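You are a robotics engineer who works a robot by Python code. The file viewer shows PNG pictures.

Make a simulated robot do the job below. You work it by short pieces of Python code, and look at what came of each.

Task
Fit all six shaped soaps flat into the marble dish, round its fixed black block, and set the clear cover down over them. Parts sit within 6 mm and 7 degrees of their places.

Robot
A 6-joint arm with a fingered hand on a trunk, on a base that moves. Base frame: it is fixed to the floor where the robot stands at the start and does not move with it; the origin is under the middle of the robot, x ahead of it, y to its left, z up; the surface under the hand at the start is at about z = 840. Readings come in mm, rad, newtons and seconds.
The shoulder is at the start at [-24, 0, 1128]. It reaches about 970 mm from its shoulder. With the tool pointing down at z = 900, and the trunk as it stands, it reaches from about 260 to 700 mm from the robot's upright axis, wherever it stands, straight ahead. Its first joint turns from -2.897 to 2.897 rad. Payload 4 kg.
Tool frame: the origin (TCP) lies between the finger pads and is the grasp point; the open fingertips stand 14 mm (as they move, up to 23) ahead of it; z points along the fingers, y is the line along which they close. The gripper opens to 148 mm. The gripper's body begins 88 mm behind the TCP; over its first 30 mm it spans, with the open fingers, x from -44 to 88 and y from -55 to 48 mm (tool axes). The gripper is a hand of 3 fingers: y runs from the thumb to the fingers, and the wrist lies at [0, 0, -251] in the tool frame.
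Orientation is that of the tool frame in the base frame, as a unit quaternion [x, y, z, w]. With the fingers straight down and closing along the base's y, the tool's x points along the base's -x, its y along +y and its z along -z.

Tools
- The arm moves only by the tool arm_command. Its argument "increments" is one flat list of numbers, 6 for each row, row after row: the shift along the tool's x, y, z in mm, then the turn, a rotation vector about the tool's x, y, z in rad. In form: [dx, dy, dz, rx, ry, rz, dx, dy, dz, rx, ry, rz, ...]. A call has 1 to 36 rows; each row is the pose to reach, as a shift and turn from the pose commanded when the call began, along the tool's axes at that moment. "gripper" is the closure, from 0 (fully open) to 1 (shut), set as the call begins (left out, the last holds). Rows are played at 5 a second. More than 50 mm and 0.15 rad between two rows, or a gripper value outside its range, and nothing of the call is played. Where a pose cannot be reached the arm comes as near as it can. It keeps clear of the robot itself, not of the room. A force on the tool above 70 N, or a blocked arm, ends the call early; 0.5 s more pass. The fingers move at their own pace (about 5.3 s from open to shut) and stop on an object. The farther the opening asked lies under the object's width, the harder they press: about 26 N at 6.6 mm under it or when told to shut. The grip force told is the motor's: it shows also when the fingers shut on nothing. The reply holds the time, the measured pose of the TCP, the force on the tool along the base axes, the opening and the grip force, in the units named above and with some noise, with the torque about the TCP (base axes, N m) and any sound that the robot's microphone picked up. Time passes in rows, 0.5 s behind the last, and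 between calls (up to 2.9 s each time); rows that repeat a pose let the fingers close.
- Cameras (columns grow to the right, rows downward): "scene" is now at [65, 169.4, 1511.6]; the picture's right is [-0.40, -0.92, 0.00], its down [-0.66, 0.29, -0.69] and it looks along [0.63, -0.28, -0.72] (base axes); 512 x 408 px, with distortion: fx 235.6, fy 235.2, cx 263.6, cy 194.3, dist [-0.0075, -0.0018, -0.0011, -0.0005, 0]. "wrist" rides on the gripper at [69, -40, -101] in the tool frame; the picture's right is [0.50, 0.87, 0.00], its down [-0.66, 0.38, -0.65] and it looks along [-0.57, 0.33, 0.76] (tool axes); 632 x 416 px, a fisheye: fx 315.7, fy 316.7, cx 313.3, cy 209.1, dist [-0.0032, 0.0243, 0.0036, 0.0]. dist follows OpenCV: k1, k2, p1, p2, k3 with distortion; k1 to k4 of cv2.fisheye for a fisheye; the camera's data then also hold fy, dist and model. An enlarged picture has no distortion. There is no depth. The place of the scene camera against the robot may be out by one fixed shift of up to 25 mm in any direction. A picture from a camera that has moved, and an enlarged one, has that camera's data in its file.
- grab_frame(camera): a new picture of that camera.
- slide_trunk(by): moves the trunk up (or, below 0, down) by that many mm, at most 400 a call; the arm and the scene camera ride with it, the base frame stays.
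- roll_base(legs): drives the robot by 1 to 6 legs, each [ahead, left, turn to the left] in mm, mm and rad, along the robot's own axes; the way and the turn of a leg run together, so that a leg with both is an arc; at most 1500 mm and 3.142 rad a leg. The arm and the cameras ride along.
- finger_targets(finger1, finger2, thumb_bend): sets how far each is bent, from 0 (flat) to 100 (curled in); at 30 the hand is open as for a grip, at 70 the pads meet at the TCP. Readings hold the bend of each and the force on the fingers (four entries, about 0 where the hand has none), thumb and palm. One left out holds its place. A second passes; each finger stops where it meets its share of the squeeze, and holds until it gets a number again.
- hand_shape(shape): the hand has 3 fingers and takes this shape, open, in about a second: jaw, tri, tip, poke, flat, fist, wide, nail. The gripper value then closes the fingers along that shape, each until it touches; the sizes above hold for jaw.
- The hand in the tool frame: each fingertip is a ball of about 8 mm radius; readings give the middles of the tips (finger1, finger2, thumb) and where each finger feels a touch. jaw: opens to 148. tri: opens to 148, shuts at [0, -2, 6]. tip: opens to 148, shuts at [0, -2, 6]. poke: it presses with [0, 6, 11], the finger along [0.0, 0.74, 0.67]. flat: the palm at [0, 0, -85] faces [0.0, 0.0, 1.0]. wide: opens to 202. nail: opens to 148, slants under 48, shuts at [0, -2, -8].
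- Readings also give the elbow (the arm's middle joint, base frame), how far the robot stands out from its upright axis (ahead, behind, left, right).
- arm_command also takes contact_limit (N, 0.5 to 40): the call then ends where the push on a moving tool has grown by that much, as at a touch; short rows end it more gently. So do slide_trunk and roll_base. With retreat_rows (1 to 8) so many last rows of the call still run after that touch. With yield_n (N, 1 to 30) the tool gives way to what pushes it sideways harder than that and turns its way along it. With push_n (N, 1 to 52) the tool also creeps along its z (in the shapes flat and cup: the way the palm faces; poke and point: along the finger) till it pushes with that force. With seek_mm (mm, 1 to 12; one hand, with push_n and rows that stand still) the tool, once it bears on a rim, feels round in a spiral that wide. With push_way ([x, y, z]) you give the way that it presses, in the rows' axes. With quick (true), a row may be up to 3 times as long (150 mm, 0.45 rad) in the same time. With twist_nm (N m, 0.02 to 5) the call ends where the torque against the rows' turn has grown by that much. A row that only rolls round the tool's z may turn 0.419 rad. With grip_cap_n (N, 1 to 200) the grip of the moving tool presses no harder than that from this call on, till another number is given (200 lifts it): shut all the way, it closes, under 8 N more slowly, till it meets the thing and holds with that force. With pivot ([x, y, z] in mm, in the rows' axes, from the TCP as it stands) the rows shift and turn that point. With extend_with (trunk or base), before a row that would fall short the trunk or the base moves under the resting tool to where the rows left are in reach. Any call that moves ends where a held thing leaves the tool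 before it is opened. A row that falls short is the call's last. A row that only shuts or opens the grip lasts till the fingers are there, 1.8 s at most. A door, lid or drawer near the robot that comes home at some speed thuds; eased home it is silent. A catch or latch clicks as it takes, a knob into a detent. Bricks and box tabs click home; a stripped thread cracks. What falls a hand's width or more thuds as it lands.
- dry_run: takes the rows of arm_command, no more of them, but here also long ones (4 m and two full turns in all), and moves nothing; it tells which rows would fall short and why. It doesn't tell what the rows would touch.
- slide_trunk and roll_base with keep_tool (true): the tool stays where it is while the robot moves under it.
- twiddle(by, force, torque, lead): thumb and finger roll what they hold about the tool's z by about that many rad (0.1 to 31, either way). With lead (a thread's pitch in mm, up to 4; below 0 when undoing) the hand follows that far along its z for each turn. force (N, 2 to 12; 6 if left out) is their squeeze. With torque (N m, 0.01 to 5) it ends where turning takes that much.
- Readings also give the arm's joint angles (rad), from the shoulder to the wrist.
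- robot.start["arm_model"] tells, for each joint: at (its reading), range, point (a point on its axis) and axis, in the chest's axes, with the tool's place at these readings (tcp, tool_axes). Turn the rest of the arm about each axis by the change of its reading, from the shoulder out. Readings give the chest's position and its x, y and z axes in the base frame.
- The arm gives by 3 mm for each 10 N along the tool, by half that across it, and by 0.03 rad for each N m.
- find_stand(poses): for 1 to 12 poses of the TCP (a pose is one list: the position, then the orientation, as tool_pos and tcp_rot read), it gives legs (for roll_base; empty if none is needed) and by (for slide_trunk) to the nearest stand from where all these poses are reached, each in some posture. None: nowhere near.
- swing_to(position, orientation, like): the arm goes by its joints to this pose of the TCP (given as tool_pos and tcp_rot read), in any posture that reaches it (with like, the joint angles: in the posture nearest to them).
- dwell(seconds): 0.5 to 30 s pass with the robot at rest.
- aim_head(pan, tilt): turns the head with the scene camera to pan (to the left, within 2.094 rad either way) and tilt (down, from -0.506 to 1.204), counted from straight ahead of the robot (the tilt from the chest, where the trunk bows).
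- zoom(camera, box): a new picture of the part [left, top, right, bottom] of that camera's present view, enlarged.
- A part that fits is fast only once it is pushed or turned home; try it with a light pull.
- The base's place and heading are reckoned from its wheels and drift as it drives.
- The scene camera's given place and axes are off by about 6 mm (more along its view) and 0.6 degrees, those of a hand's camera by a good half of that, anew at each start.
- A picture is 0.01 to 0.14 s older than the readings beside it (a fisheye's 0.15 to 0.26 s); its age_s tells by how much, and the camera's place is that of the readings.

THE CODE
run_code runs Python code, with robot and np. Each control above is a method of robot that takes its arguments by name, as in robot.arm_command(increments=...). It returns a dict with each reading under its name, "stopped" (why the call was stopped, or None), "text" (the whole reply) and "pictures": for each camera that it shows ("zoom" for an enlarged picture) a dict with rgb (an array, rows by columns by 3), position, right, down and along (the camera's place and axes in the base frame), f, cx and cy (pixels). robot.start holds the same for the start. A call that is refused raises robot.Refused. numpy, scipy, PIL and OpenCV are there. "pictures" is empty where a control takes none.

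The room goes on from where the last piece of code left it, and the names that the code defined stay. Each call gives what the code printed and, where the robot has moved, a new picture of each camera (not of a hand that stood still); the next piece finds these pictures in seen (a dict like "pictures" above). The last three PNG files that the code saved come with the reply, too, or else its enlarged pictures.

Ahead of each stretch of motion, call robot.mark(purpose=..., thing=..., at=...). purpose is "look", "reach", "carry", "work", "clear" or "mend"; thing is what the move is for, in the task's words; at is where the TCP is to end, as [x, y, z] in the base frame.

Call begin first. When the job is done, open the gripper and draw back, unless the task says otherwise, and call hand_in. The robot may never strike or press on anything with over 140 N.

Request:
begin()

```text
The code runs in /workdir/runs/start0.
time_s: 0.0
tool_pos: [403.1, -220.4, 1079.8]
tcp_rot: [-0.001, 1.0, 0.0, 0.0]
ft_force: [-0.4, 0.4, 0.2]
moment: [-0.06, -0.02, 0.02]
gripper_width: 147.8
finger_force: 0.0
shape: jaw
bend: [30.0, 30.0, 30.0]
finger forces: [0.1, 0.0, 0.0, 0.0, 0.0, 0.1]
fingertips: [[71.1, 40.5, 6.4], [-71.2, 39.9, 6.2], [0.8, -82.3, 5.7]]
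joint angles: [0.508, 0.227, 0.0, 1.749, 0.073, 1.052, -2.112]
elbow: [128.4, -58.0, 1467.2]
trunk travel left (down, up): [-278.0, 39.0]
robot x, y, heading: [-1.1, -3.2, 0.001]
stands out: [485.0, 276.0, 358.0, 312.0]
chest position: [-52.5, 0.1, 1133.0]
chest axes: [[0.9916, 0.0, -0.1293], [0.0, 1.0, 0.0], [0.1293, 0.0, 0.9916]]
head pan, tilt: [-0.412, 0.81]
at 0 s; pictures: scene, wrist
```

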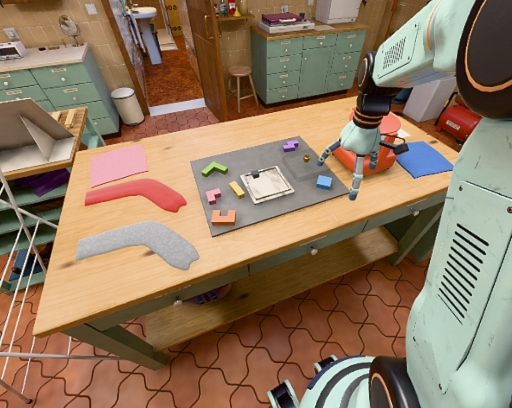

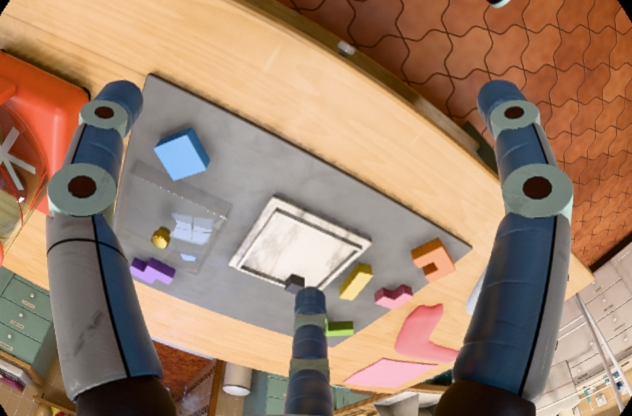

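```python
import pickle, cv2
from PIL import Image
s=robot.start
print({k:v for k,v in s.items() if k not in('pictures','text')})
for c,p in s['pictures'].items():
    print(c,{k:v for k,v in p.items() if k!='rgb'})
z=robot.zoom(camera='scene',box=[180,125,350,245])
print(z['text'])
p=z['pictures']['zoom']; print({k:v for k,v in p.items() if k!='rgb'}, p['rgb'].shape)
Z0=p
```

```text
{'stopped': None, 'time_s': 0.0, 'tool_pos': [403.1, -220.4, 1079.8], 'tcp_rot': [-0.001, 1.0, 0.0, 0.0], 'ft_force': [-0.4, 0.4, 0.2], 'moment': [-0.06, -0.02, 0.02], 'gripper_width': 147.8, 'finger_force': 0.0, 'shape': 'jaw', 'bend': [30.0, 30.0, 30.0], 'finger forces': [0.1, 0.0, 0.0, 0.0, 0.0, 0.1], 'fingertips': [[71.1, 40.5, 6.4], [-71.2, 39.9, 6.2], [0.8, -82.3, 5.7]], 'joint angles': [0.508, 0.227, 0.0, 1.749, 0.073, 1.052, -2.112], 'elbow': [128.4, -58.0, 1467.2], 'trunk travel left (down, up)': [-278.0, 39.0], 'robot x, y, heading': [-1.1, -3.2, 0.001], 'stands out': [485.0, 276.0, 358.0, 312.0], 'chest position': [-52.5, 0.1, 1133.0], 'chest axes': [[0.9916, 0.0, -0.1293], [0.0, 1.0, 0.0], [0.1293, 0.0, 0.9916]], 'head pan, tilt': [-0.412, 0.81], 'arm_model': {'at': [0.50824, 0.22654, 0.0, 1.74934, 0.07261, 1.05313, -2.1115], 'range': [[-2.86234, 2.86234], [-1.46608, 2.05949], [0.0, 0.0], [0.03491, 2.56563], [-2.86234, 2.86234], [-2.00713, 2.00713], [-3.00197, 3.00197]], 'point': [[30.0, 0.0, -167.5], [30.0, 0.0, 0.0], [52.0, -12.3, 109.4], [135.8, -58.9, 356.3], [237.7, -115.7, 347.6], [426.4, -220.8, 255.0], [435.5, -220.8, 185.6]], 'axis': [[0.0, 0.0, -1.0], [0.4866, 0.8736, 0.0], [0.0, 0.0, 0.0], [0.4866, 0.8736, 0.0], [0.8029, -0.4472, -0.3941], [0.5103, 0.8574, 0.0667], [0.1295, 0.0, -0.9916]], 'slides': [False, False, False, False, False, False, False], 'tcp': [458.9, -220.8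, 6.5], 'tool_axes': [[-0.9916, -0.0001, -0.1295], [-0.0001, 1.0, 0.0], [0.1295, 0.0, -0.9916]]}}
scene {'position': array([  65. ,  169.4, 1511.6]), 'right': array([-0.4007, -0.9162,  0.    ]), 'down': array([-0.664 ,  0.2904, -0.689 ]), 'along': array([ 0.6313, -0.2761, -0.7248]), 'f': 235.6, 'cx': 263.6, 'cy': 194.3, 'fy': 235.2, 'dist': array([-0.0075, -0.0018, -0.0011, -0.0005,  0.    ]), 'model': 'radial', 'age_s': 0.046}
wrist {'position': array([ 332.5, -260.6, 1180. ]), 'right': array([-5.012e-01,  8.653e-01, -1.000e-04]), 'down': array([0.6542, 0.379 , 0.6546]), 'along': array([ 0.5665,  0.328 , -0.756 ]), 'f': 315.7, 'cx': 313.3, 'cy': 209.1, 'fy': 316.7, 'dist': array([-0.0032,  0.0243,  0.0036,  0.    ]), 'model': 'fisheye', 'age_s': 0.214}
3.01 times; it has an f, cx and cy of its own
{'position': array([  65. ,  169.4, 1511.6]), 'right': array([-0.4007, -0.9162,  0.    ]), 'down': array([-0.664 ,  0.2904, -0.689 ]), 'along': array([ 0.6313, -0.2761, -0.7248]), 'f': 708.0, 'cx': 251.5, 'cy': 232.6, 'age_s': 0.046} (410, 512, 3)
at 0 s; pictures: 002_zoom.png
```

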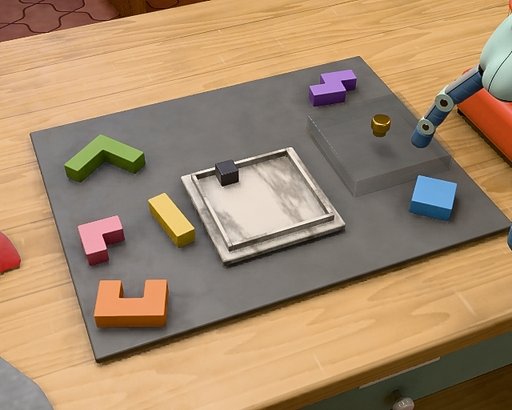

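```python
ZS={}
def zz(name,cam,box):
    z=robot.zoom(camera=cam,box=box); p=z['pictures']['zoom']; ZS[name]=p
    print(name,z['text'],p['rgb'].shape,p['f'],p['cx'],p['cy'])
    return p
def save(name,rgb,k=2):
    Image.fromarray(cv2.resize(rgb,None,fx=k,fy=k,interpolation=cv2.INTER_CUBIC)).save(name)
save('a.png',zz('dish','scene',[230,155,305,215])['rgb'])
save('b.png',zz('left','scene',[185,155,270,230])['rgb'])
save('c.png',zz('right','scene',[270,130,350,195])['rgb'])
```

```text
dish 6.81 times; it has an f, cx and cy of its own (410, 512, 3) 1605.1 229.0 268.2
left 5.45 times; it has an f, cx and cy of its own (410, 512, 3) 1283.0 452.7 214.4
right 6.29 times; it has an f, cx and cy of its own (410, 512, 3) 1481.2 -36.4 405.1
at 0 s; pictures: a.png, b.png, c.png
```

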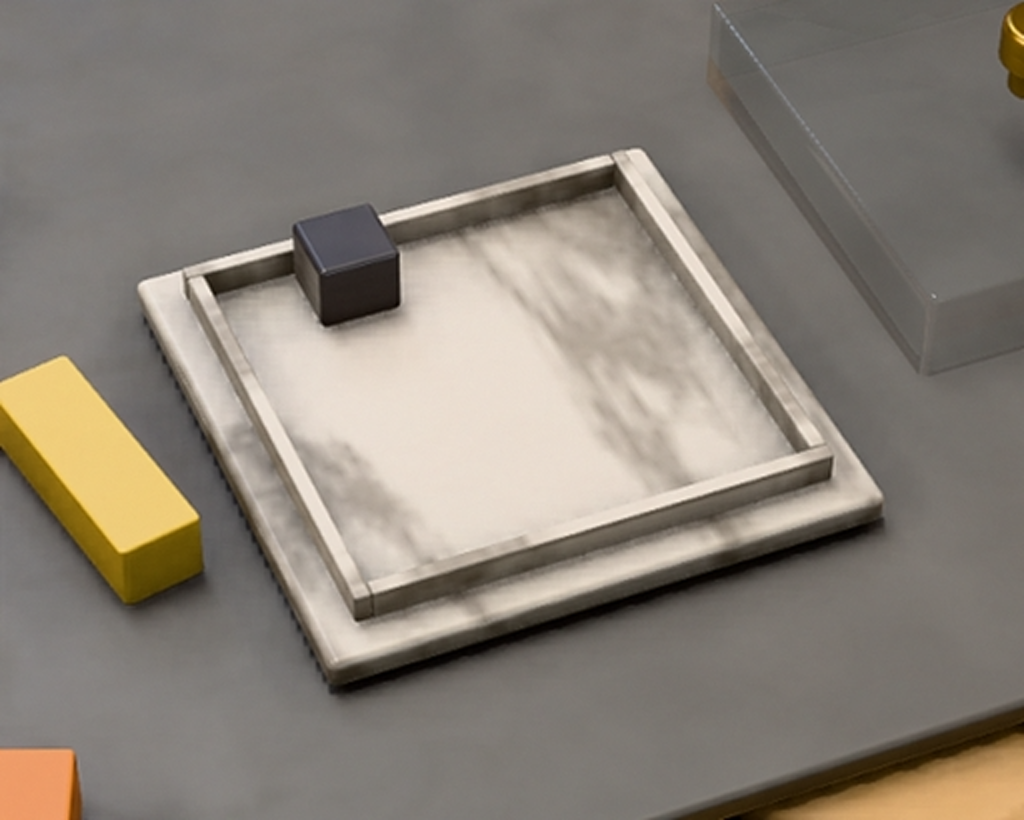

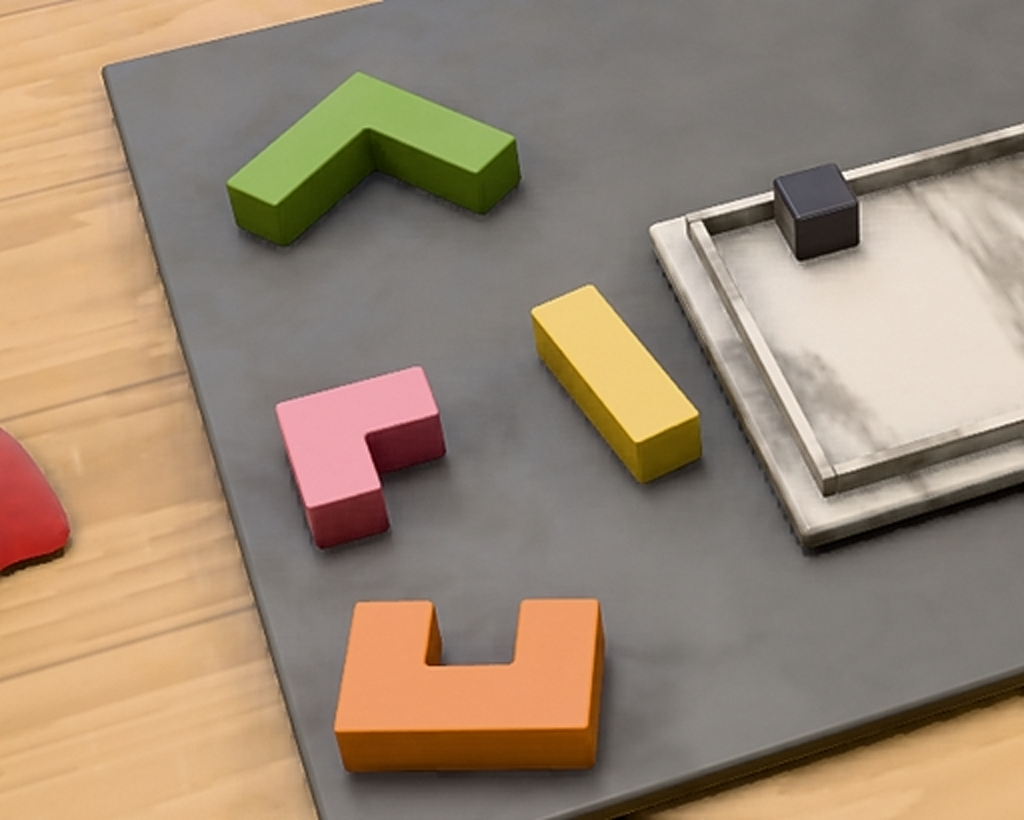

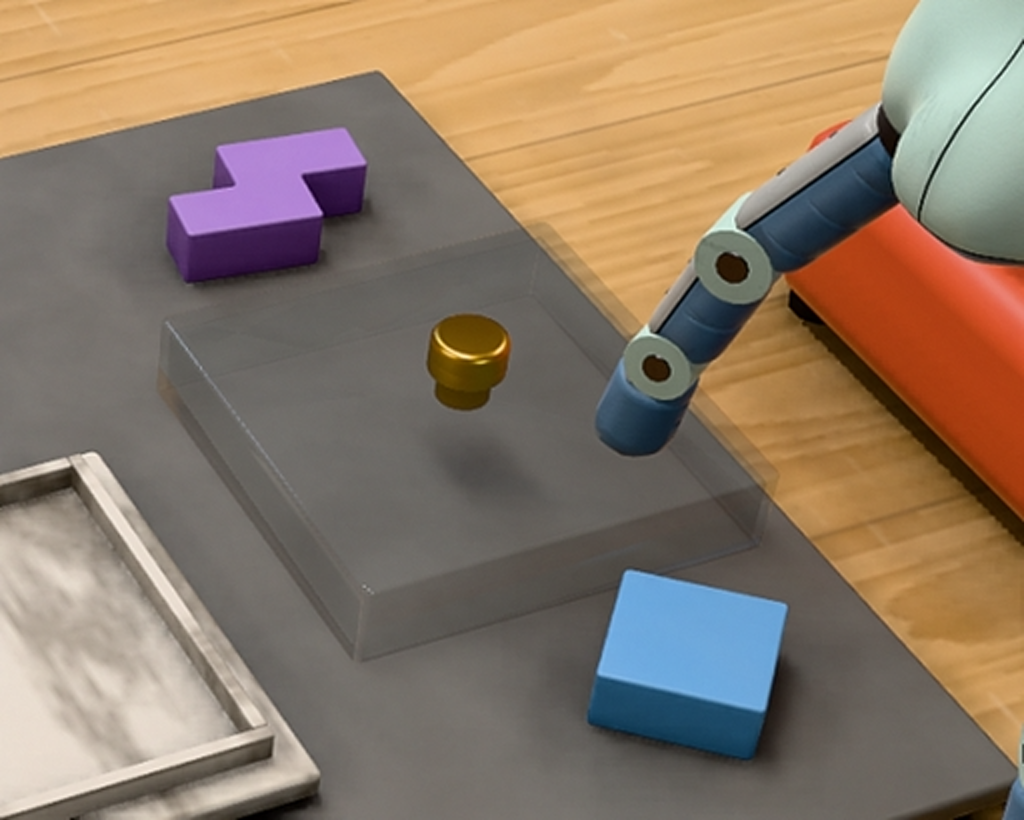

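```python
save('a.png',zz('wdish','wrist',[220,185,385,310])['rgb'])
save('b.png',zz('wleft','wrist',[320,225,480,345])['rgb'])
save('c.png',zz('wright','wrist',[105,115,255,295])['rgb'])
for k in ['wdish','wleft','wright']: print({a:b for a,b in ZS[k].items() if a!='rgb'})
```

```text
wdish 3.61 times; it has an f, cx and cy of its own (632, 632, 3) 1139.0 359.1 167.0
wleft 3.32 times; it has an f, cx and cy of its own (632, 632, 3) 1047.9 -22.6 23.7
wright 2.92 times; it has an f, cx and cy of its own (632, 632, 3) 920.4 769.6 331.2
{'position': array([ 332.5, -260.6, 1180. ]), 'right': array([-5.012e-01,  8.653e-01, -1.000e-04]), 'down': array([0.6542, 0.379 , 0.6546]), 'along': array([ 0.5665,  0.328 , -0.756 ]), 'f': 1139.0, 'cx': 359.1, 'cy': 167.0, 'age_s': 0.214}
{'position': array([ 332.5, -260.6, 1180. ]), 'right': array([-5.012e-01,  8.653e-01, -1.000e-04]), 'down': array([0.6542, 0.379 , 0.6546]), 'along': array([ 0.5665,  0.328 , -0.756 ]), 'f': 1047.9, 'cx': -22.6, 'cy': 23.7, 'age_s': 0.214}
{'position': array([ 332.5, -260.6, 1180. ]), 'right': array([-5.012e-01,  8.653e-01, -1.000e-04]), 'down': array([0.6542, 0.379 , 0.6546]), 'along': array([ 0.5665,  0.328 , -0.756 ]), 'f': 920.4, 'cx': 769.6, 'cy': 331.2, 'age_s': 0.214}
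at 0 s; pictures: a.png, b.png, c.png
```

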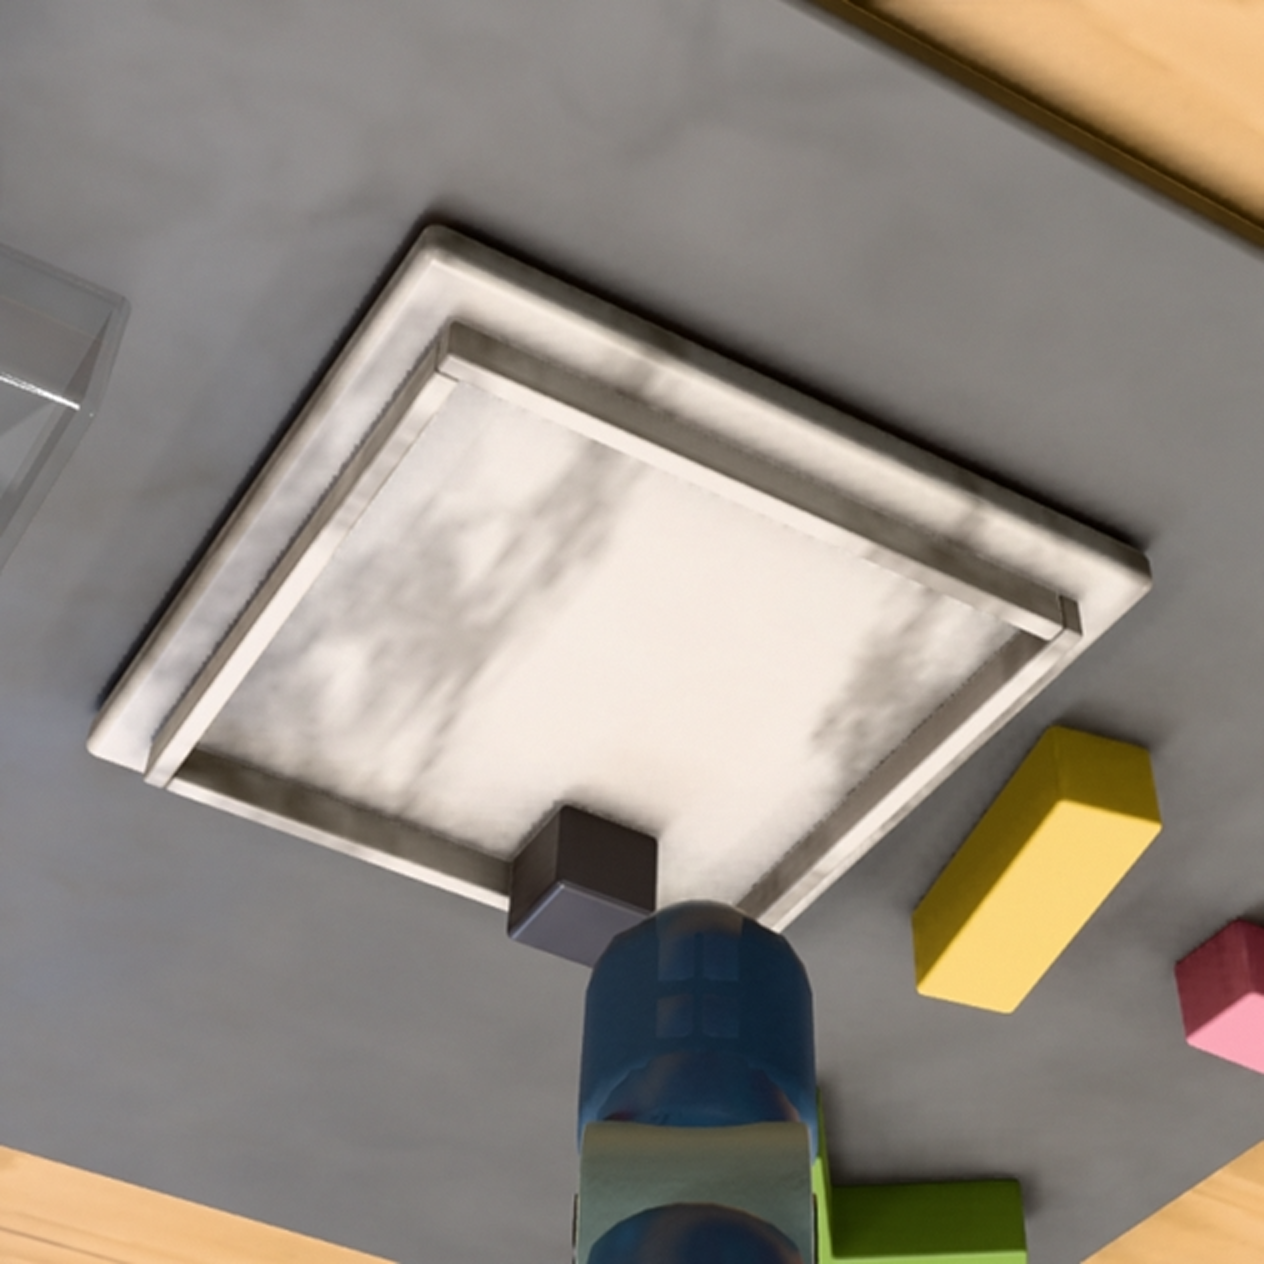

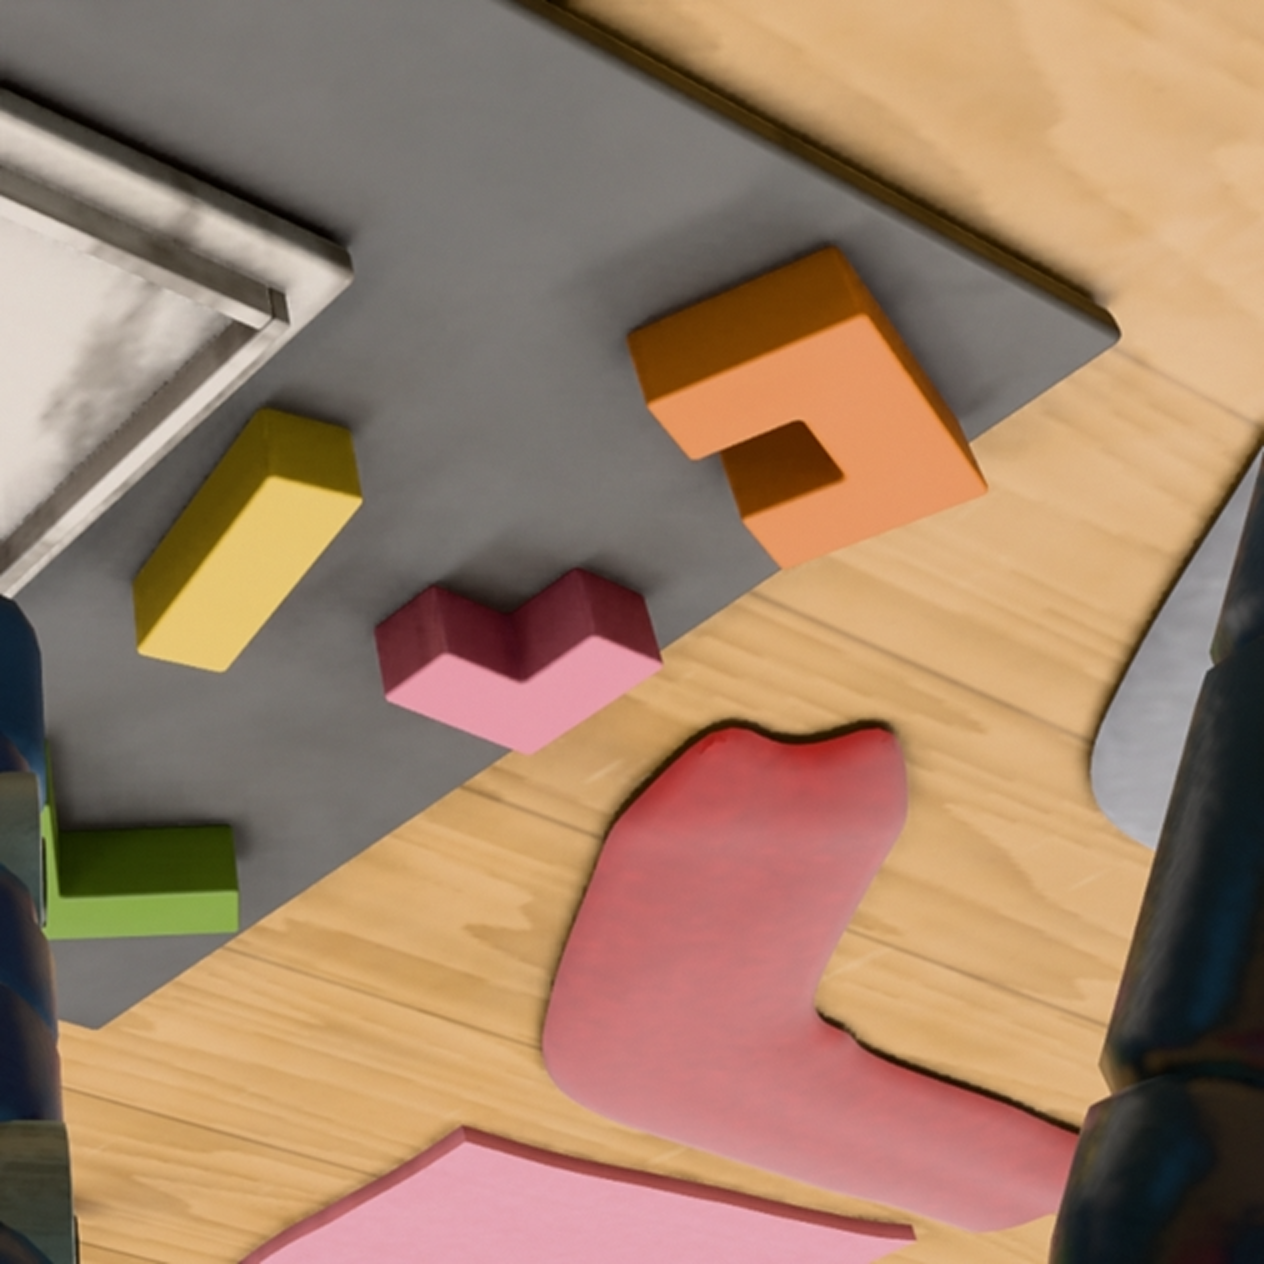

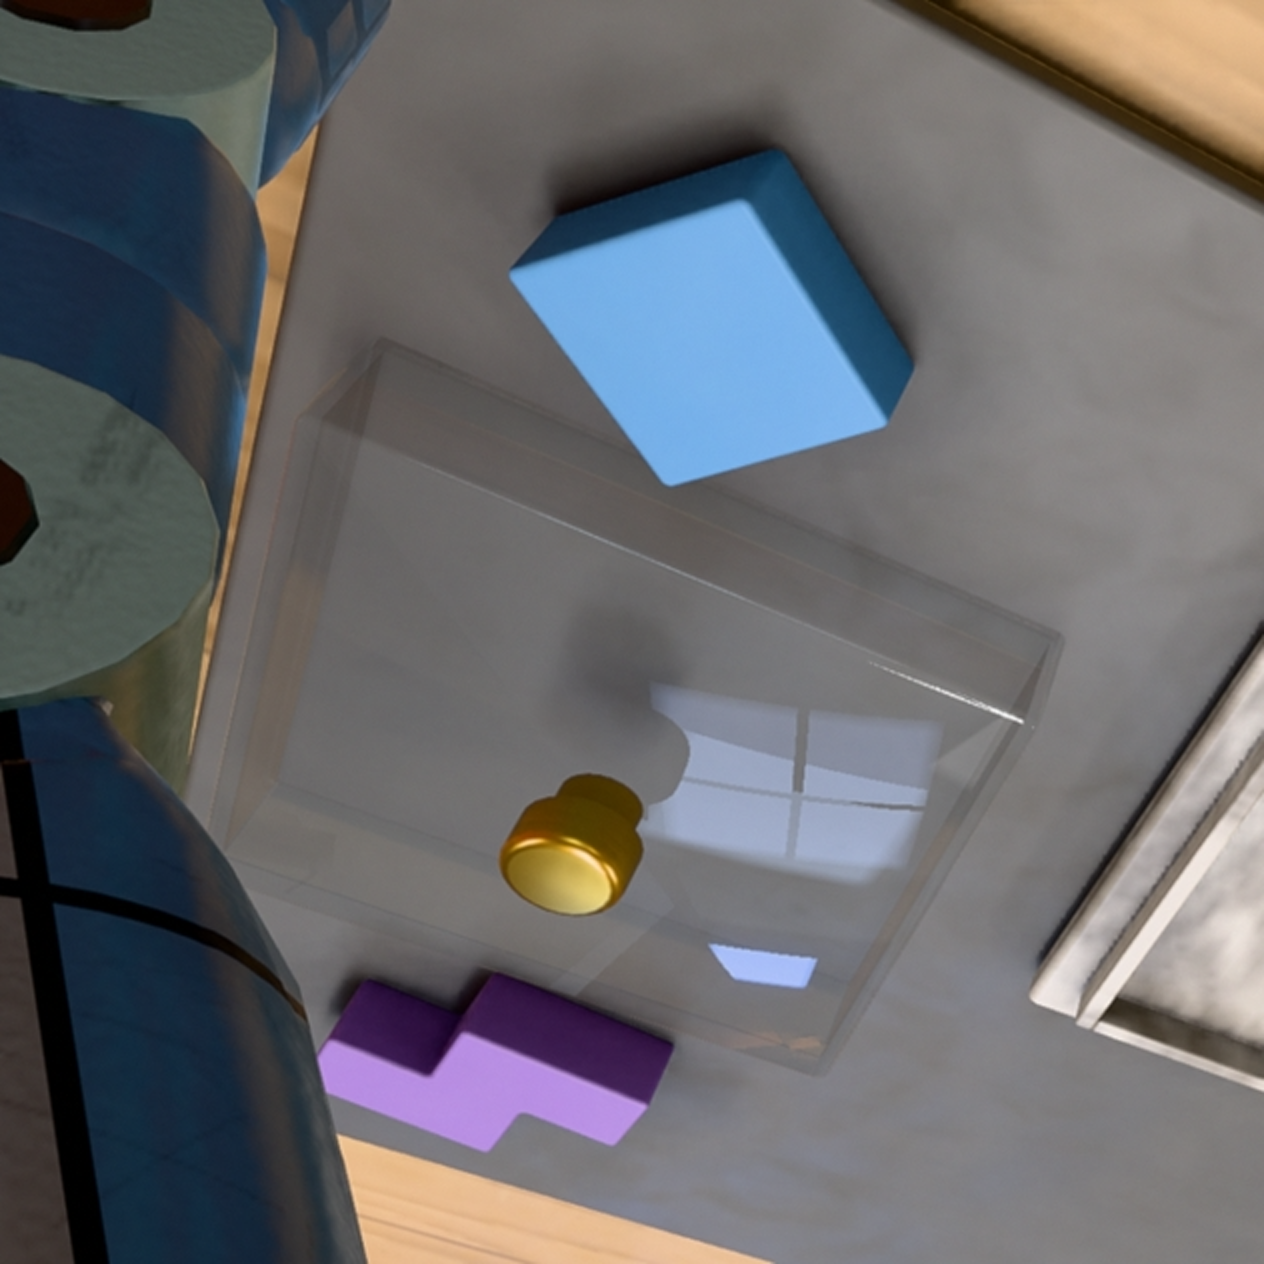

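```python
def ray(p,u,v,k=2):
    u=(u+0.5)/k-0.5; v=(v+0.5)/k-0.5
    d=p['right']*(u-p['cx'])/p['f']+p['down']*(v-p['cy'])/p['f']+p['along']
    return np.array(p['position'],float),d/np.linalg.norm(d)
def onz(p,u,v,z,k=2):
    o,d=ray(p,u,v,k); return o+d*(z-o[2])/d[2]
def tri(*obs):
    A=np.zeros((3,3));b=np.zeros(3);rs=[]
    for n,u,v in obs:
        o,d=ray(ZS[n],u,v); M=np.eye(3)-np.outer(d,d);A+=M;b+=M@o;rs.append((o,M))
    x=np.linalg.solve(A,b)
    return x,[np.linalg.norm(M@(x-o)) for o,M in rs]
np.set_printoptions(precision=2,suppress=True,linewidth=160)
pairs={
'dish in NR':[('dish',800,452),('wdish',458,381)],
'dish in NL':[('dish',367,583),('wdish',1049,641)],
'dish in FR':[('dish',616,164),('wdish',167,781)],
'block top NR':[('dish',399,253),('wdish',562,882)],
'block bot NR':[('dish',401,305),('wdish',565,804)],
'block bot NL':[('dish',324,327),('wdish',657,838)],
'yel NR':[('left',699,412),('wleft',273,476)],
'yel NL':[('left',637,443),('wleft',362,499)],
'yel FL':[('left',530,311),('wleft',222,673)],
'yel FR':[('left',592,284),('wleft',138,653)],
'yel NR bot':[('left',701,457),('wleft',264,407)],
'or NR':[('left',588,728),('wleft',864,314)],
'or NL':[('left',335,730),('wleft',988,489)],
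'or FR':[('left',599,599),('wleft',649,404)],
'or FL':[('left',355,602),('wleft',784,571)],
'or NR bot':[('left',595,768),('wleft',834,245)],
'pink FL':[('left',276,405),('wleft',529,755)],
'blue NL':[('right',596,675),('wright',744,201)],
'blue NR':[('right',766,712),('wright',510,273)],
'blue FR':[('right',788,604),('wright',668,487)],
'blue FL':[('right',626,570),('wright',887,424)],
'blue NL bot':[('right',588,723),('wright',780,148)],
'pur NL':[('right',187,236),('wright',648,1104)],
'pur NL bot':[('right',187,282),('wright',674,1043)],
'cov NL bot':[('right',359,660),('wright',1062,635)],
'cov NL top':[('right',369,594),('wright',1032,727)],
'knob':[('right',470,336),('wright',563,878)],
'mat FL':[('left',103,68),('wleft',98,1029)],
}
for k,v in pairs.items():
    x,e=tri(*v); print(k,x,np.round(e,2))
```

```text
dish in NR [ 592.93 -165.68  886.39] [6.45 6.45]
dish in NL [594.1  -37.7  888.66] [5.89 5.89]
dish in FR [ 722.82 -170.39  887.48] [6.18 6.18]
block top NR [698.35 -90.1  899.58] [6.7 6.7]
block bot NR [698.13 -90.53 879.74] [6.65 6.65]
block bot NL [699.47 -67.03 878.87] [6.5 6.5]
yel NR [634.13  -5.68 888.49] [6.55 6.55]
yel NL [630.98  17.64 887.34] [5.86 5.86]
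yel FL [706.43  31.01 886.81] [5.74 5.74]
yel FR [709.24   7.15 887.69] [6.19 6.19]
yel NR bot [634.08  -5.06 867.61] [5.94 5.94]
or NR [526.5   69.7  887.54] [5.19 5.19]
or NL [556.22 139.74 886.89] [5.6 5.6]
or FR [571.67  50.76 888.05] [5.84 5.84]
or FL [602.12 121.31 887.54] [5.43 5.43]
or NR bot [526.17  69.39 867.83] [5.03 5.03]
pink FL [697.09 123.32 886.97] [5.55 5.55]
blue NL [ 591.21 -309.83  836.92] [23.78 23.78]
blue NR [ 580.54 -345.1   854.26] [7.74 7.74]
blue FR [ 527.5  -291.76  959.46] [3.53 3.53]
blue FL [ 547.72 -267.08  936.39] [19.17 19.17]
blue NL bot [ 585.69 -307.71  821.31] [24.27 24.27]
pur NL [ 824.41 -262.85  883.33] [7.42 7.42]
pur NL bot [ 821.38 -262.9   865.08] [7.65 7.65]
cov NL bot [ 617.98 -220.85  872.22] [7.1 7.1]
cov NL top [ 619.53 -221.17  899.49] [6.18 6.18]
knob [ 693.94 -296.43  919.47] [7.94 7.94]
mat FL [932.23 139.61 864.54] [5.52 5.52]
at 0 s; pictures: none, as the robot has not moved
```

```python
# cells (i,j): i along +x (away), j along +y (left).  Block at far row, second from left -> (4,3)
SH={'green':[(0,0),(1,0),(2,0),(0,1),(0,2)],
'yellow':[(0,0),(1,0),(2,0)],
'pink':[(0,0),(1,0),(0,1)],
'orange':[(0,0),(0,1),(0,2),(1,0),(1,2)],
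'purple':[(0,2),(0,1),(1,1),(1,0)],
'blue':[(0,0),(0,1),(1,0),(1,1)]}
def rots(c):
    out=[];seen_=set()
    for k in range(4):
        mi=min(a for a,b in c);mj=min(b for a,b in c)
        n=tuple(sorted((a-mi,b-mj) for a,b in c))
        if n not in seen_: seen_.add(n);out.append((k,n))
        c=[(-b,a) for a,b in c]
    return out
sols=[]
def solve(occ,left,cur):
    if not left: sols.append(dict(cur));return
    e=min((i,j) for i in range(5) for j in range(5) if (i,j) not in occ)
    for n in left:
        for k,c in rots(SH[n]):
            a0,b0=c[0]; cc=[(a-a0+e[0],b-b0+e[1]) for a,b in c]
            if all(0<=a<5 and 0<=b<5 and (a,b) not in occ for a,b in cc):
                solve(occ|set(cc),[m for m in left if m!=n],cur+[(n,(k,cc))])
solve({(4,3)},list(SH),[])
L={'green':'G','yellow':'Y','pink':'K','orange':'O','purple':'P','blue':'B'}
for s_ in sols:
    g=[['#']*5 for _ in range(5)]
    for n,(k,cc) in s_.items():
        for a,b in cc:g[4-a][4-b]=L[n]
    print('\n'.join(' '.join(r) for r in g),{n:v[0] for n,v in s_.items()});print()
# scale by wrist only
for z in (860,865,870):
    print(z,[onz(ZS['wdish'],u,v,z) for u,v in[(458,381),(1049,641),(167,781)]])
save('a.png',zz('hand0','scene',[305,110,415,210])['rgb'])
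save('b.png',zz('matc','scene',[195,205,255,253])['rgb'])
```

```text
P # G G G
P P K K G
O P O K G
O O O B B
Y Y Y B B {'blue': 0, 'yellow': 1, 'orange': 0, 'green': 1, 'pink': 1, 'purple': 1}

860 [array([ 607.08, -158.6 ,  860.  ]), array([611.26, -18.92, 860.  ]), array([ 748.57, -162.35,  860.  ])]
865 [array([ 602.79, -160.19,  865.  ]), array([606.9, -22.7, 865. ]), array([ 742.07, -163.88,  865.  ])]
870 [array([ 598.5 , -161.79,  870.  ]), array([602.54, -26.47, 870.  ]), array([ 735.57, -165.42,  870.  ])]
hand0 4.07 times; it has an f, cx and cy of its own (410, 512, 3) 959.8 -138.3 344.9
matc 8.51 times; it has an f, cx and cy of its own (410, 512, 3) 2004.2 584.7 -91.6
at 0 s; pictures: a.png, b.png
```

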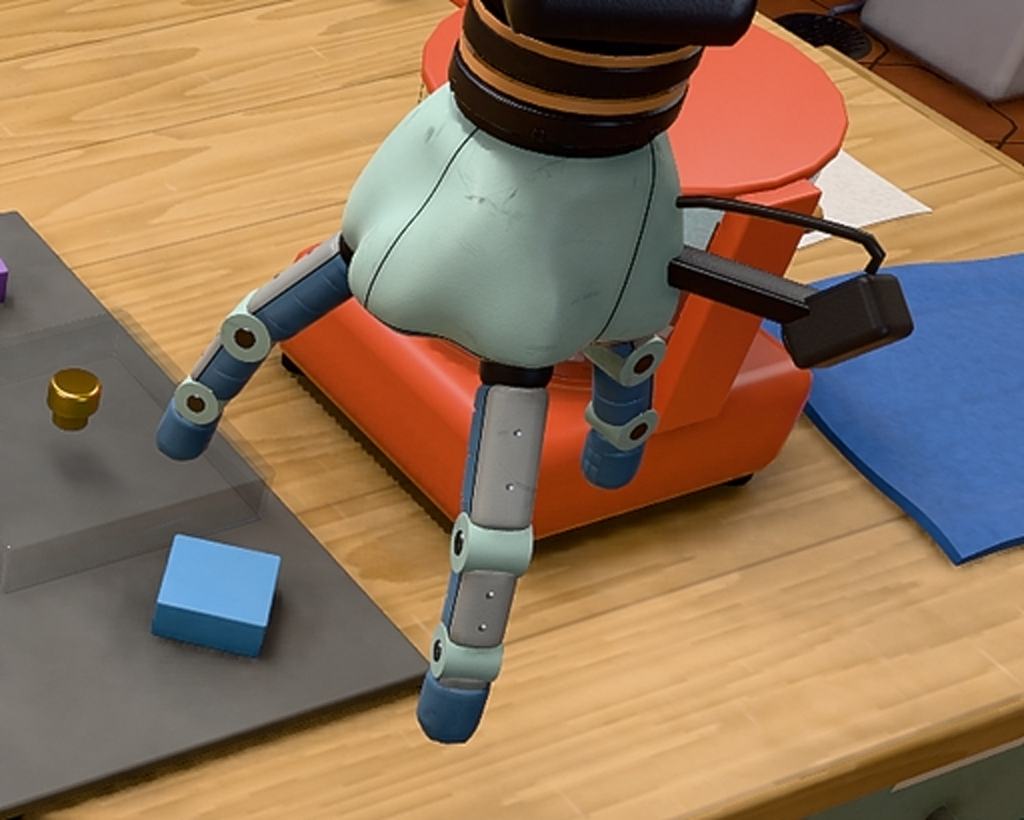

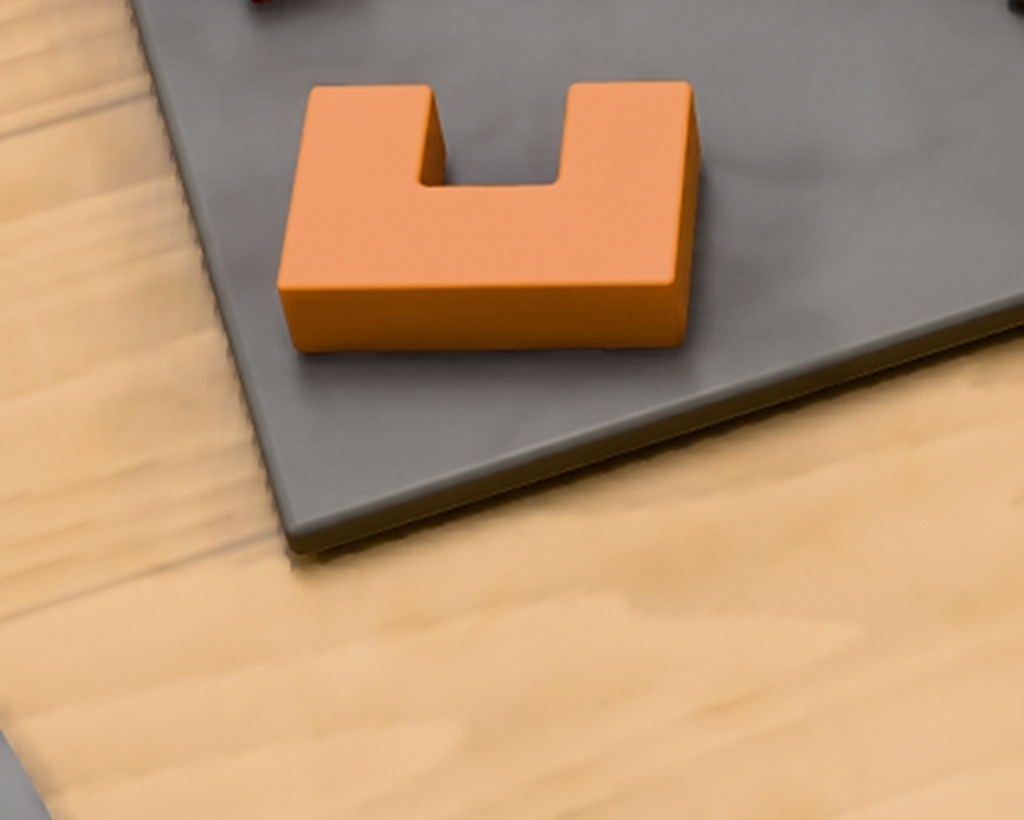

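```python
from scipy.spatial.transform import Rotation as Rot
from scipy.optimize import least_squares
pairs['blue NL']=[('right',596,675),('wright',887,424)]
pairs['blue NR']=[('right',766,712),('wright',744,201)]
pairs['blue FR']=[('right',788,604),('wright',510,273)]
pairs['blue FL']=[('right',626,570),('wright',668,487)]
pairs['blue NL bot']=[('right',588,723),('wright',915,364)]
R0=Rot.from_quat(s['tcp_rot']).as_matrix(); P0=np.array(s['tool_pos'])
tips=[P0+R0@np.array(t) for t in s['fingertips']]
tipuv=[(447,718),(180,440),(610,468)]
def proj(p,X,dp=np.zeros(3),dr=np.zeros(3),k=2):
    Rm=np.array([p['right'],p['down'],p['along']]).T@Rot.from_rotvec(dr).as_matrix()
    q=(np.atleast_2d(X)-p['position']-dp)@Rm
    uv=q[:,:2]/q[:,2:]*p['f']+[p['cx'],p['cy']]
    return (uv+.5)*k-.5
names=list(pairs)
def res(x):
    r=[]
    for i,n in enumerate(names):
        X=x[12+3*i:15+3*i]
        for im,u,v in pairs[n]:
            o=6 if im[0]=='w' else 0
            r+=list((proj(ZS[im],X,x[o:o+3],x[o+3:o+6])[0]-[u,v])/2)
    for t,uv in zip(tips,tipuv): r+=list((proj(ZS['hand0'],t,x[:3],x[3:6])[0]-uv)/5)
    r+=list(x[:3]/15)+list(x[3:6]/.008)+list(x[6:9]/2.5)+list(x[9:12]/.004)
    return np.array(r)
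x0=np.r_[np.zeros(12),np.concatenate([tri(*pairs[n])[0] for n in names])]
f=least_squares(res,x0,loss='soft_l1'); print(f.x[:3],f.x[3:6]*57.3,f.x[6:9],f.x[9:12]*57.3,np.abs(f.fun).max())
for i,n in enumerate(names): print(n,f.x[12+3*i:15+3*i])
F0=f.x.copy()
save('a.png',zz('base','scene',[120,200,420,408])['rgb'])
save('b.png',zz('wf','wrist',[460,65,580,225])['rgb'],1)
```

```text
[ -2.99   2.24 -16.28] [ 0.04 -0.13  0.43] [ 1.82  1.65 -0.62] [ 0.05  0.03 -0.03] 2.443543672609337
dish in NR [ 595.48 -161.73  874.33]
dish in NL [594.42 -32.92 879.83]
dish in FR [ 722.52 -166.97  879.83]
block top NR [697.56 -86.35 891.9 ]
block bot NR [697.86 -86.67 871.58]
block bot NL [699.01 -63.15 871.01]
yel NR [633.65  -1.28 880.48]
yel NL [630.44  21.99 879.85]
yel FL [705.08  34.58 880.33]
yel FR [707.93  10.79 880.9 ]
yel NR bot [634.02  -0.54 859.44]
or NR [525.84  74.92 880.05]
or NL [554.9  144.19 880.46]
or FR [571.04  55.6  880.43]
or FL [600.88 125.44 881.17]
or NR bot [525.71  74.77 860.05]
pink FL [695.27 126.58 881.15]
blue NL [ 571.62 -268.98  876.28]
blue NR [ 536.63 -305.13  877.97]
blue FR [ 572.56 -338.42  878.19]
blue FL [ 607.07 -302.32  877.7 ]
blue NL bot [ 570.26 -269.07  856.48]
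pur NL [ 820.18 -258.9   877.5 ]
pur NL bot [ 818.25 -259.11  858.47]
cov NL bot [ 621.72 -217.95  858.55]
cov NL top [ 622.4  -218.19  888.03]
knob [ 693.08 -293.1   910.86]
mat FL [927.98 141.29 860.11]
base 1.68 times; it has an f, cx and cy of its own (410, 512, 3) 396.2 244.5 36.0
wf 2.79 times; it has an f, cx and cy of its own (632, 632, 3) 880.8 -437.8 574.0
at 0 s; pictures: a.png, b.png
```

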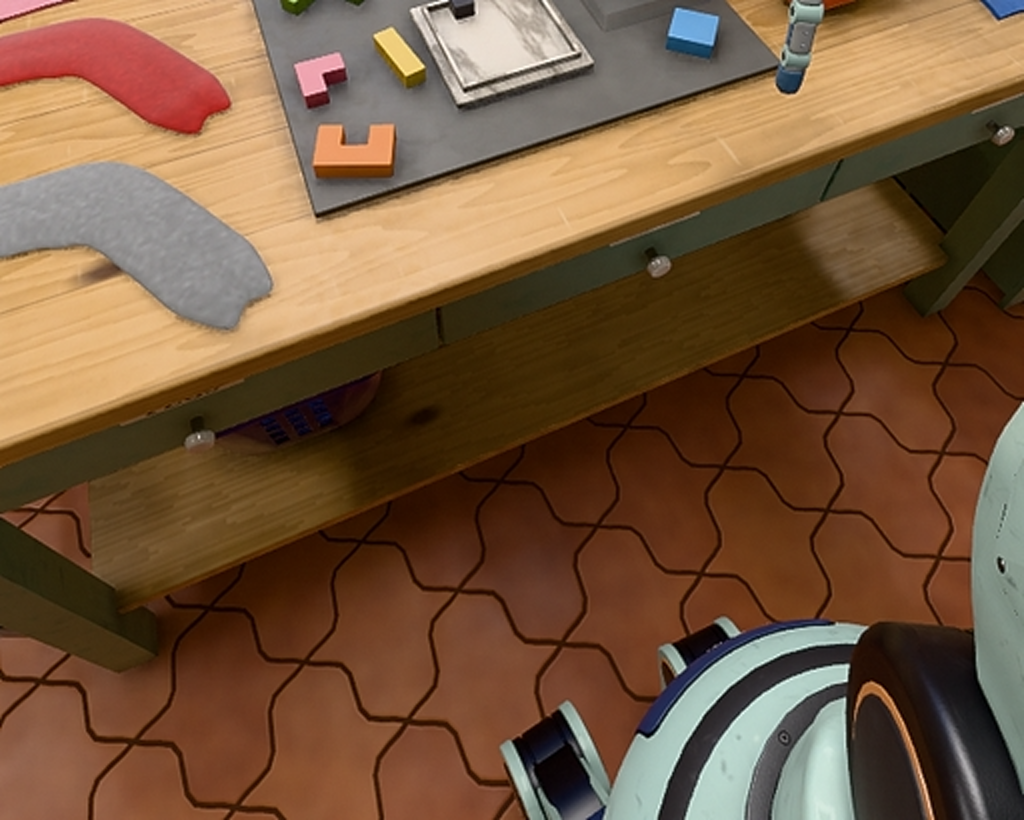

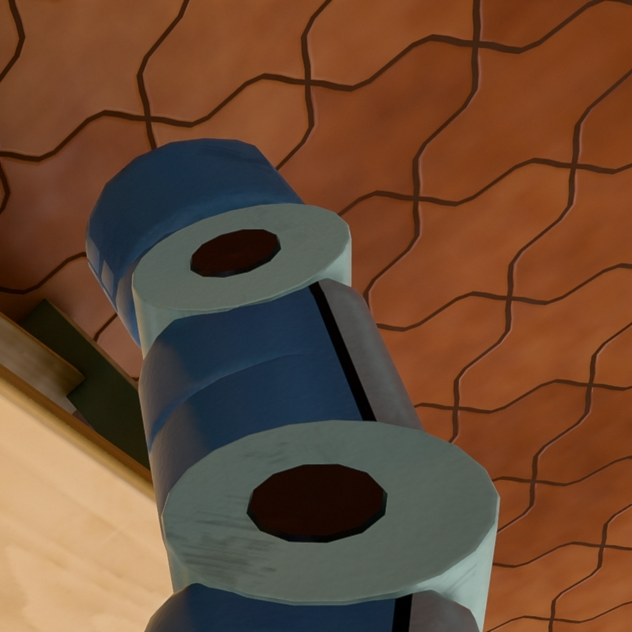

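```python
b=ZS['base']
for n,(u,v,z) in {'edge1':(500,272,840),'edge2':(900,128,840),'edge3':(50,430,840),'knob':(657,265,750),'leg1':(120,672,0),'leg2':(925,316,0),'shelf':(500,455,180),'wheel':(565,703,100),'wheel2':(725,618,100),'wheelb':(503,745,100),'body':(700,650,300),'trunk':(870,625,900)}.items():
    print(n,onz(b,u,v,z+20))
def Rdown(yaw):  # yaw=0: tool x=-X, y=+Y
    return Rot.from_euler('z',yaw).as_matrix()@np.diag([-1.,1,-1])
def quat(yaw): return list(Rot.from_matrix(Rdown(yaw)).as_quat())
pts=[(865,-300,870),(850,60,870),(570,110,870),(580,-305,870),(670,-90,870),(865,-300,940),(850,60,940),(705,-295,980)]
r=robot.find_stand(poses=[list(p)+quat(0) for p in pts]); print(r)
print(onz(ZS['left'],359,70,890),onz(ZS['left'],226,183,890),onz(ZS['left'],517,138,890))
```

```text
edge1 [397.82  13.35 860.  ]
edge2 [ 382.95 -446.24  860.  ]
edge3 [413.54 397.84 860.  ]
knob [ 385.26 -162.44  770.  ]
leg1 [443.02 613.3   20.  ]
leg2 [ 394.74 -930.2    20.  ]
shelf [443.91 -14.26 200.  ]
wheel [135.82  24.75 120.  ]
wheel2 [ 128.95 -235.01  120.  ]
wheelb [129.76 121.31 120.  ]
body [ 104.75 -129.58  320.  ]
trunk [ 53.18 -82.69 920.  ]
{'stopped': None, 'text': 'legs: [[300.0, 0.0, 0.0]]\nby: 0.0', 'legs': [[300.0, 0.0, 0.0]], 'by': 0.0, 'pictures': {}}
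[866.01  49.21 890.  ] [821.12 111.63 890.  ] [802.76   5.77 890.  ]
at 0 s; pictures: scene, wrist
```

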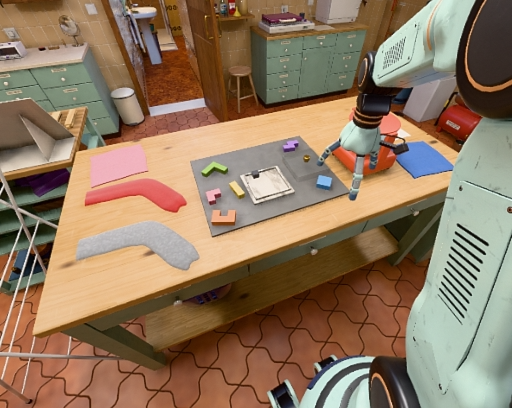

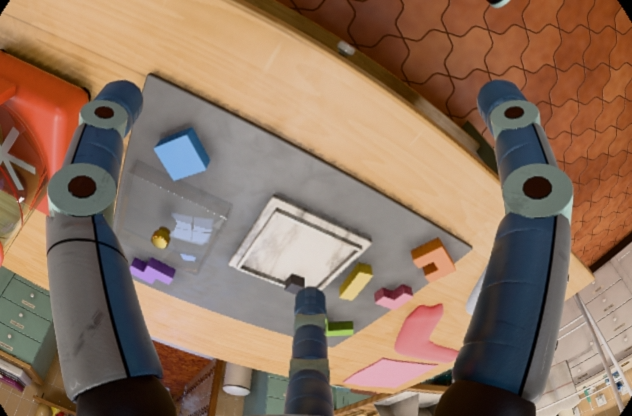

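```python
h=ZS['hand0']
for uv in [(281,362),(450,534),(540,540),(750,485)]: print(onz(h,*uv,860))
for z in (950,1000,1050,1100):
    print(z,[onz(h,u,v,z) for u,v in[(422,70),(700,195),(847,115)]])
def cur_pose(r): return np.array(r['tool_pos'],float),Rot.from_quat(r['tcp_rot']).as_matrix()
def row(Pc,Rc,P,R): return list(Rc.T@(np.array(P)-Pc))+list(Rot.from_matrix(Rc.T@R).as_rotvec())
for bx,by in[(210,-100)]:
  for p in [(865,-300,870),(865,-300,950),(850,60,950),(570,110,870),(580,-305,870),(580,-305,980)]:
    r=robot.dry_run(increments=row(P0,R0,np.array(p)-[bx,by,0],R0)); print(p,r['text'])
```

```text
[ 739.8  -465.77  860.  ]
[ 585.15 -460.38  860.  ]
[ 563.21 -499.2   860.  ]
[ 553.49 -628.1   860.  ]
950 [array([ 848.02, -616.97,  950.  ]), array([ 679.83, -669.28,  950.  ]), array([ 710.63, -804.88,  950.  ])]
1000 [array([ 778.31, -546.96, 1000.  ]), array([ 625.09, -594.61, 1000.  ]), array([ 653.15, -718.14, 1000.  ])]
1050 [array([ 708.6 , -476.95, 1050.  ]), array([ 570.35, -519.94, 1050.  ]), array([ 595.67, -631.39, 1050.  ])]
1100 [array([ 638.88, -406.93, 1100.  ]), array([ 515.62, -445.27, 1100.  ]), array([ 538.19, -544.65, 1100.  ])]
(865, -300, 870) every row is in reach
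fingertips at the last pose, as now bent (base frame): [[584.0, -160.0, 864.0], [726.0, -160.0, 864.0], [655.0, -283.0, 864.0]]
(865, -300, 950) every row is in reach
fingertips at the last pose, as now bent (base frame): [[584.0, -160.0, 944.0], [726.0, -160.0, 944.0], [655.0, -283.0, 944.0]]
(850, 60, 950) every row is in reach
fingertips at the last pose, as now bent (base frame): [[569.0, 200.0, 944.0], [711.0, 200.0, 944.0], [640.0, 77.0, 944.0]]
(570, 110, 870) every row is in reach
fingertips at the last pose, as now bent (base frame): [[289.0, 251.0, 864.0], [431.0, 251.0, 864.0], [360.0, 128.0, 864.0]]
(580, -305, 870) every row is in reach
fingertips at the last pose, as now bent (base frame): [[299.0, -164.0, 864.0], [441.0, -164.0, 864.0], [370.0, -287.0, 864.0]]
(580, -305, 980) every row is in reach
fingertips at the last pose, as now bent (base frame): [[298.0, -164.0, 974.0], [440.0, -164.0, 974.0], [370.0, -287.0, 974.0]]
at 0 s; pictures: scene, wrist
```

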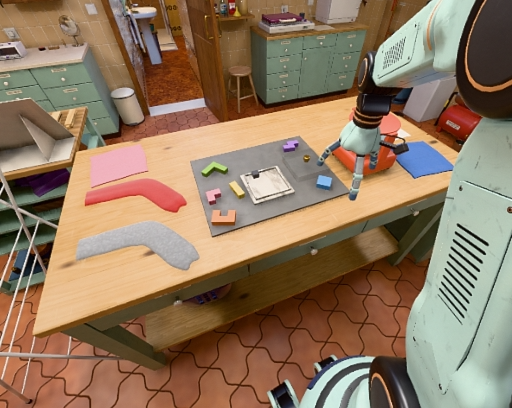

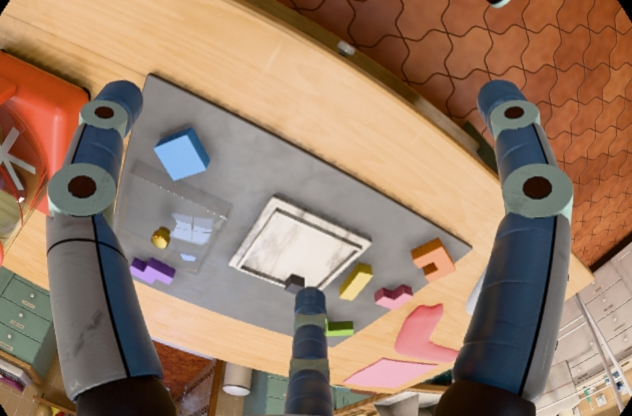

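```python
robot.mark(purpose='reach',thing='shaped soaps',at=[613,-310,1080])
r=robot.roll_base(legs=[[210,-90,0]]); print(r['text']); LAST=r
```

```text
time_s: 2.1
tool_pos: [615.7, -314.1, 1079.8]
tcp_rot: [0.002, 1.0, 0.0, 0.0]
ft_force: [-0.2, 0.2, 0.0]
moment: [0.0, 0.02, -0.04]
gripper_width: 147.8
finger_force: 0.1
shape: jaw
bend: [30.0, 30.0, 30.0]
finger forces: [0.1, 0.0, 0.0, 0.1, 0.0, 0.1]
fingertips: [[71.1, 40.5, 6.4], [-71.2, 39.9, 6.2], [0.8, -82.3, 5.7]]
joint angles: [0.508, 0.227, 0.0, 1.749, 0.073, 1.052, -2.112]
elbow: [342.2, -149.0, 1468.0]
trunk travel left (down, up): [-278.0, 39.0]
robot x, y, heading: [215.4, -90.6, -0.003]
stands out: [486.0, 275.0, 357.0, 312.0]
chest position: [161.0, -92.3, 1132.6]
chest axes: [[0.9915, -0.0032, -0.1298], [0.0033, 1.0, 0.0002], [0.1298, -0.0006, 0.9915]]
head pan, tilt: [-0.412, 0.812]
at 2 s; pictures: scene, wrist
```

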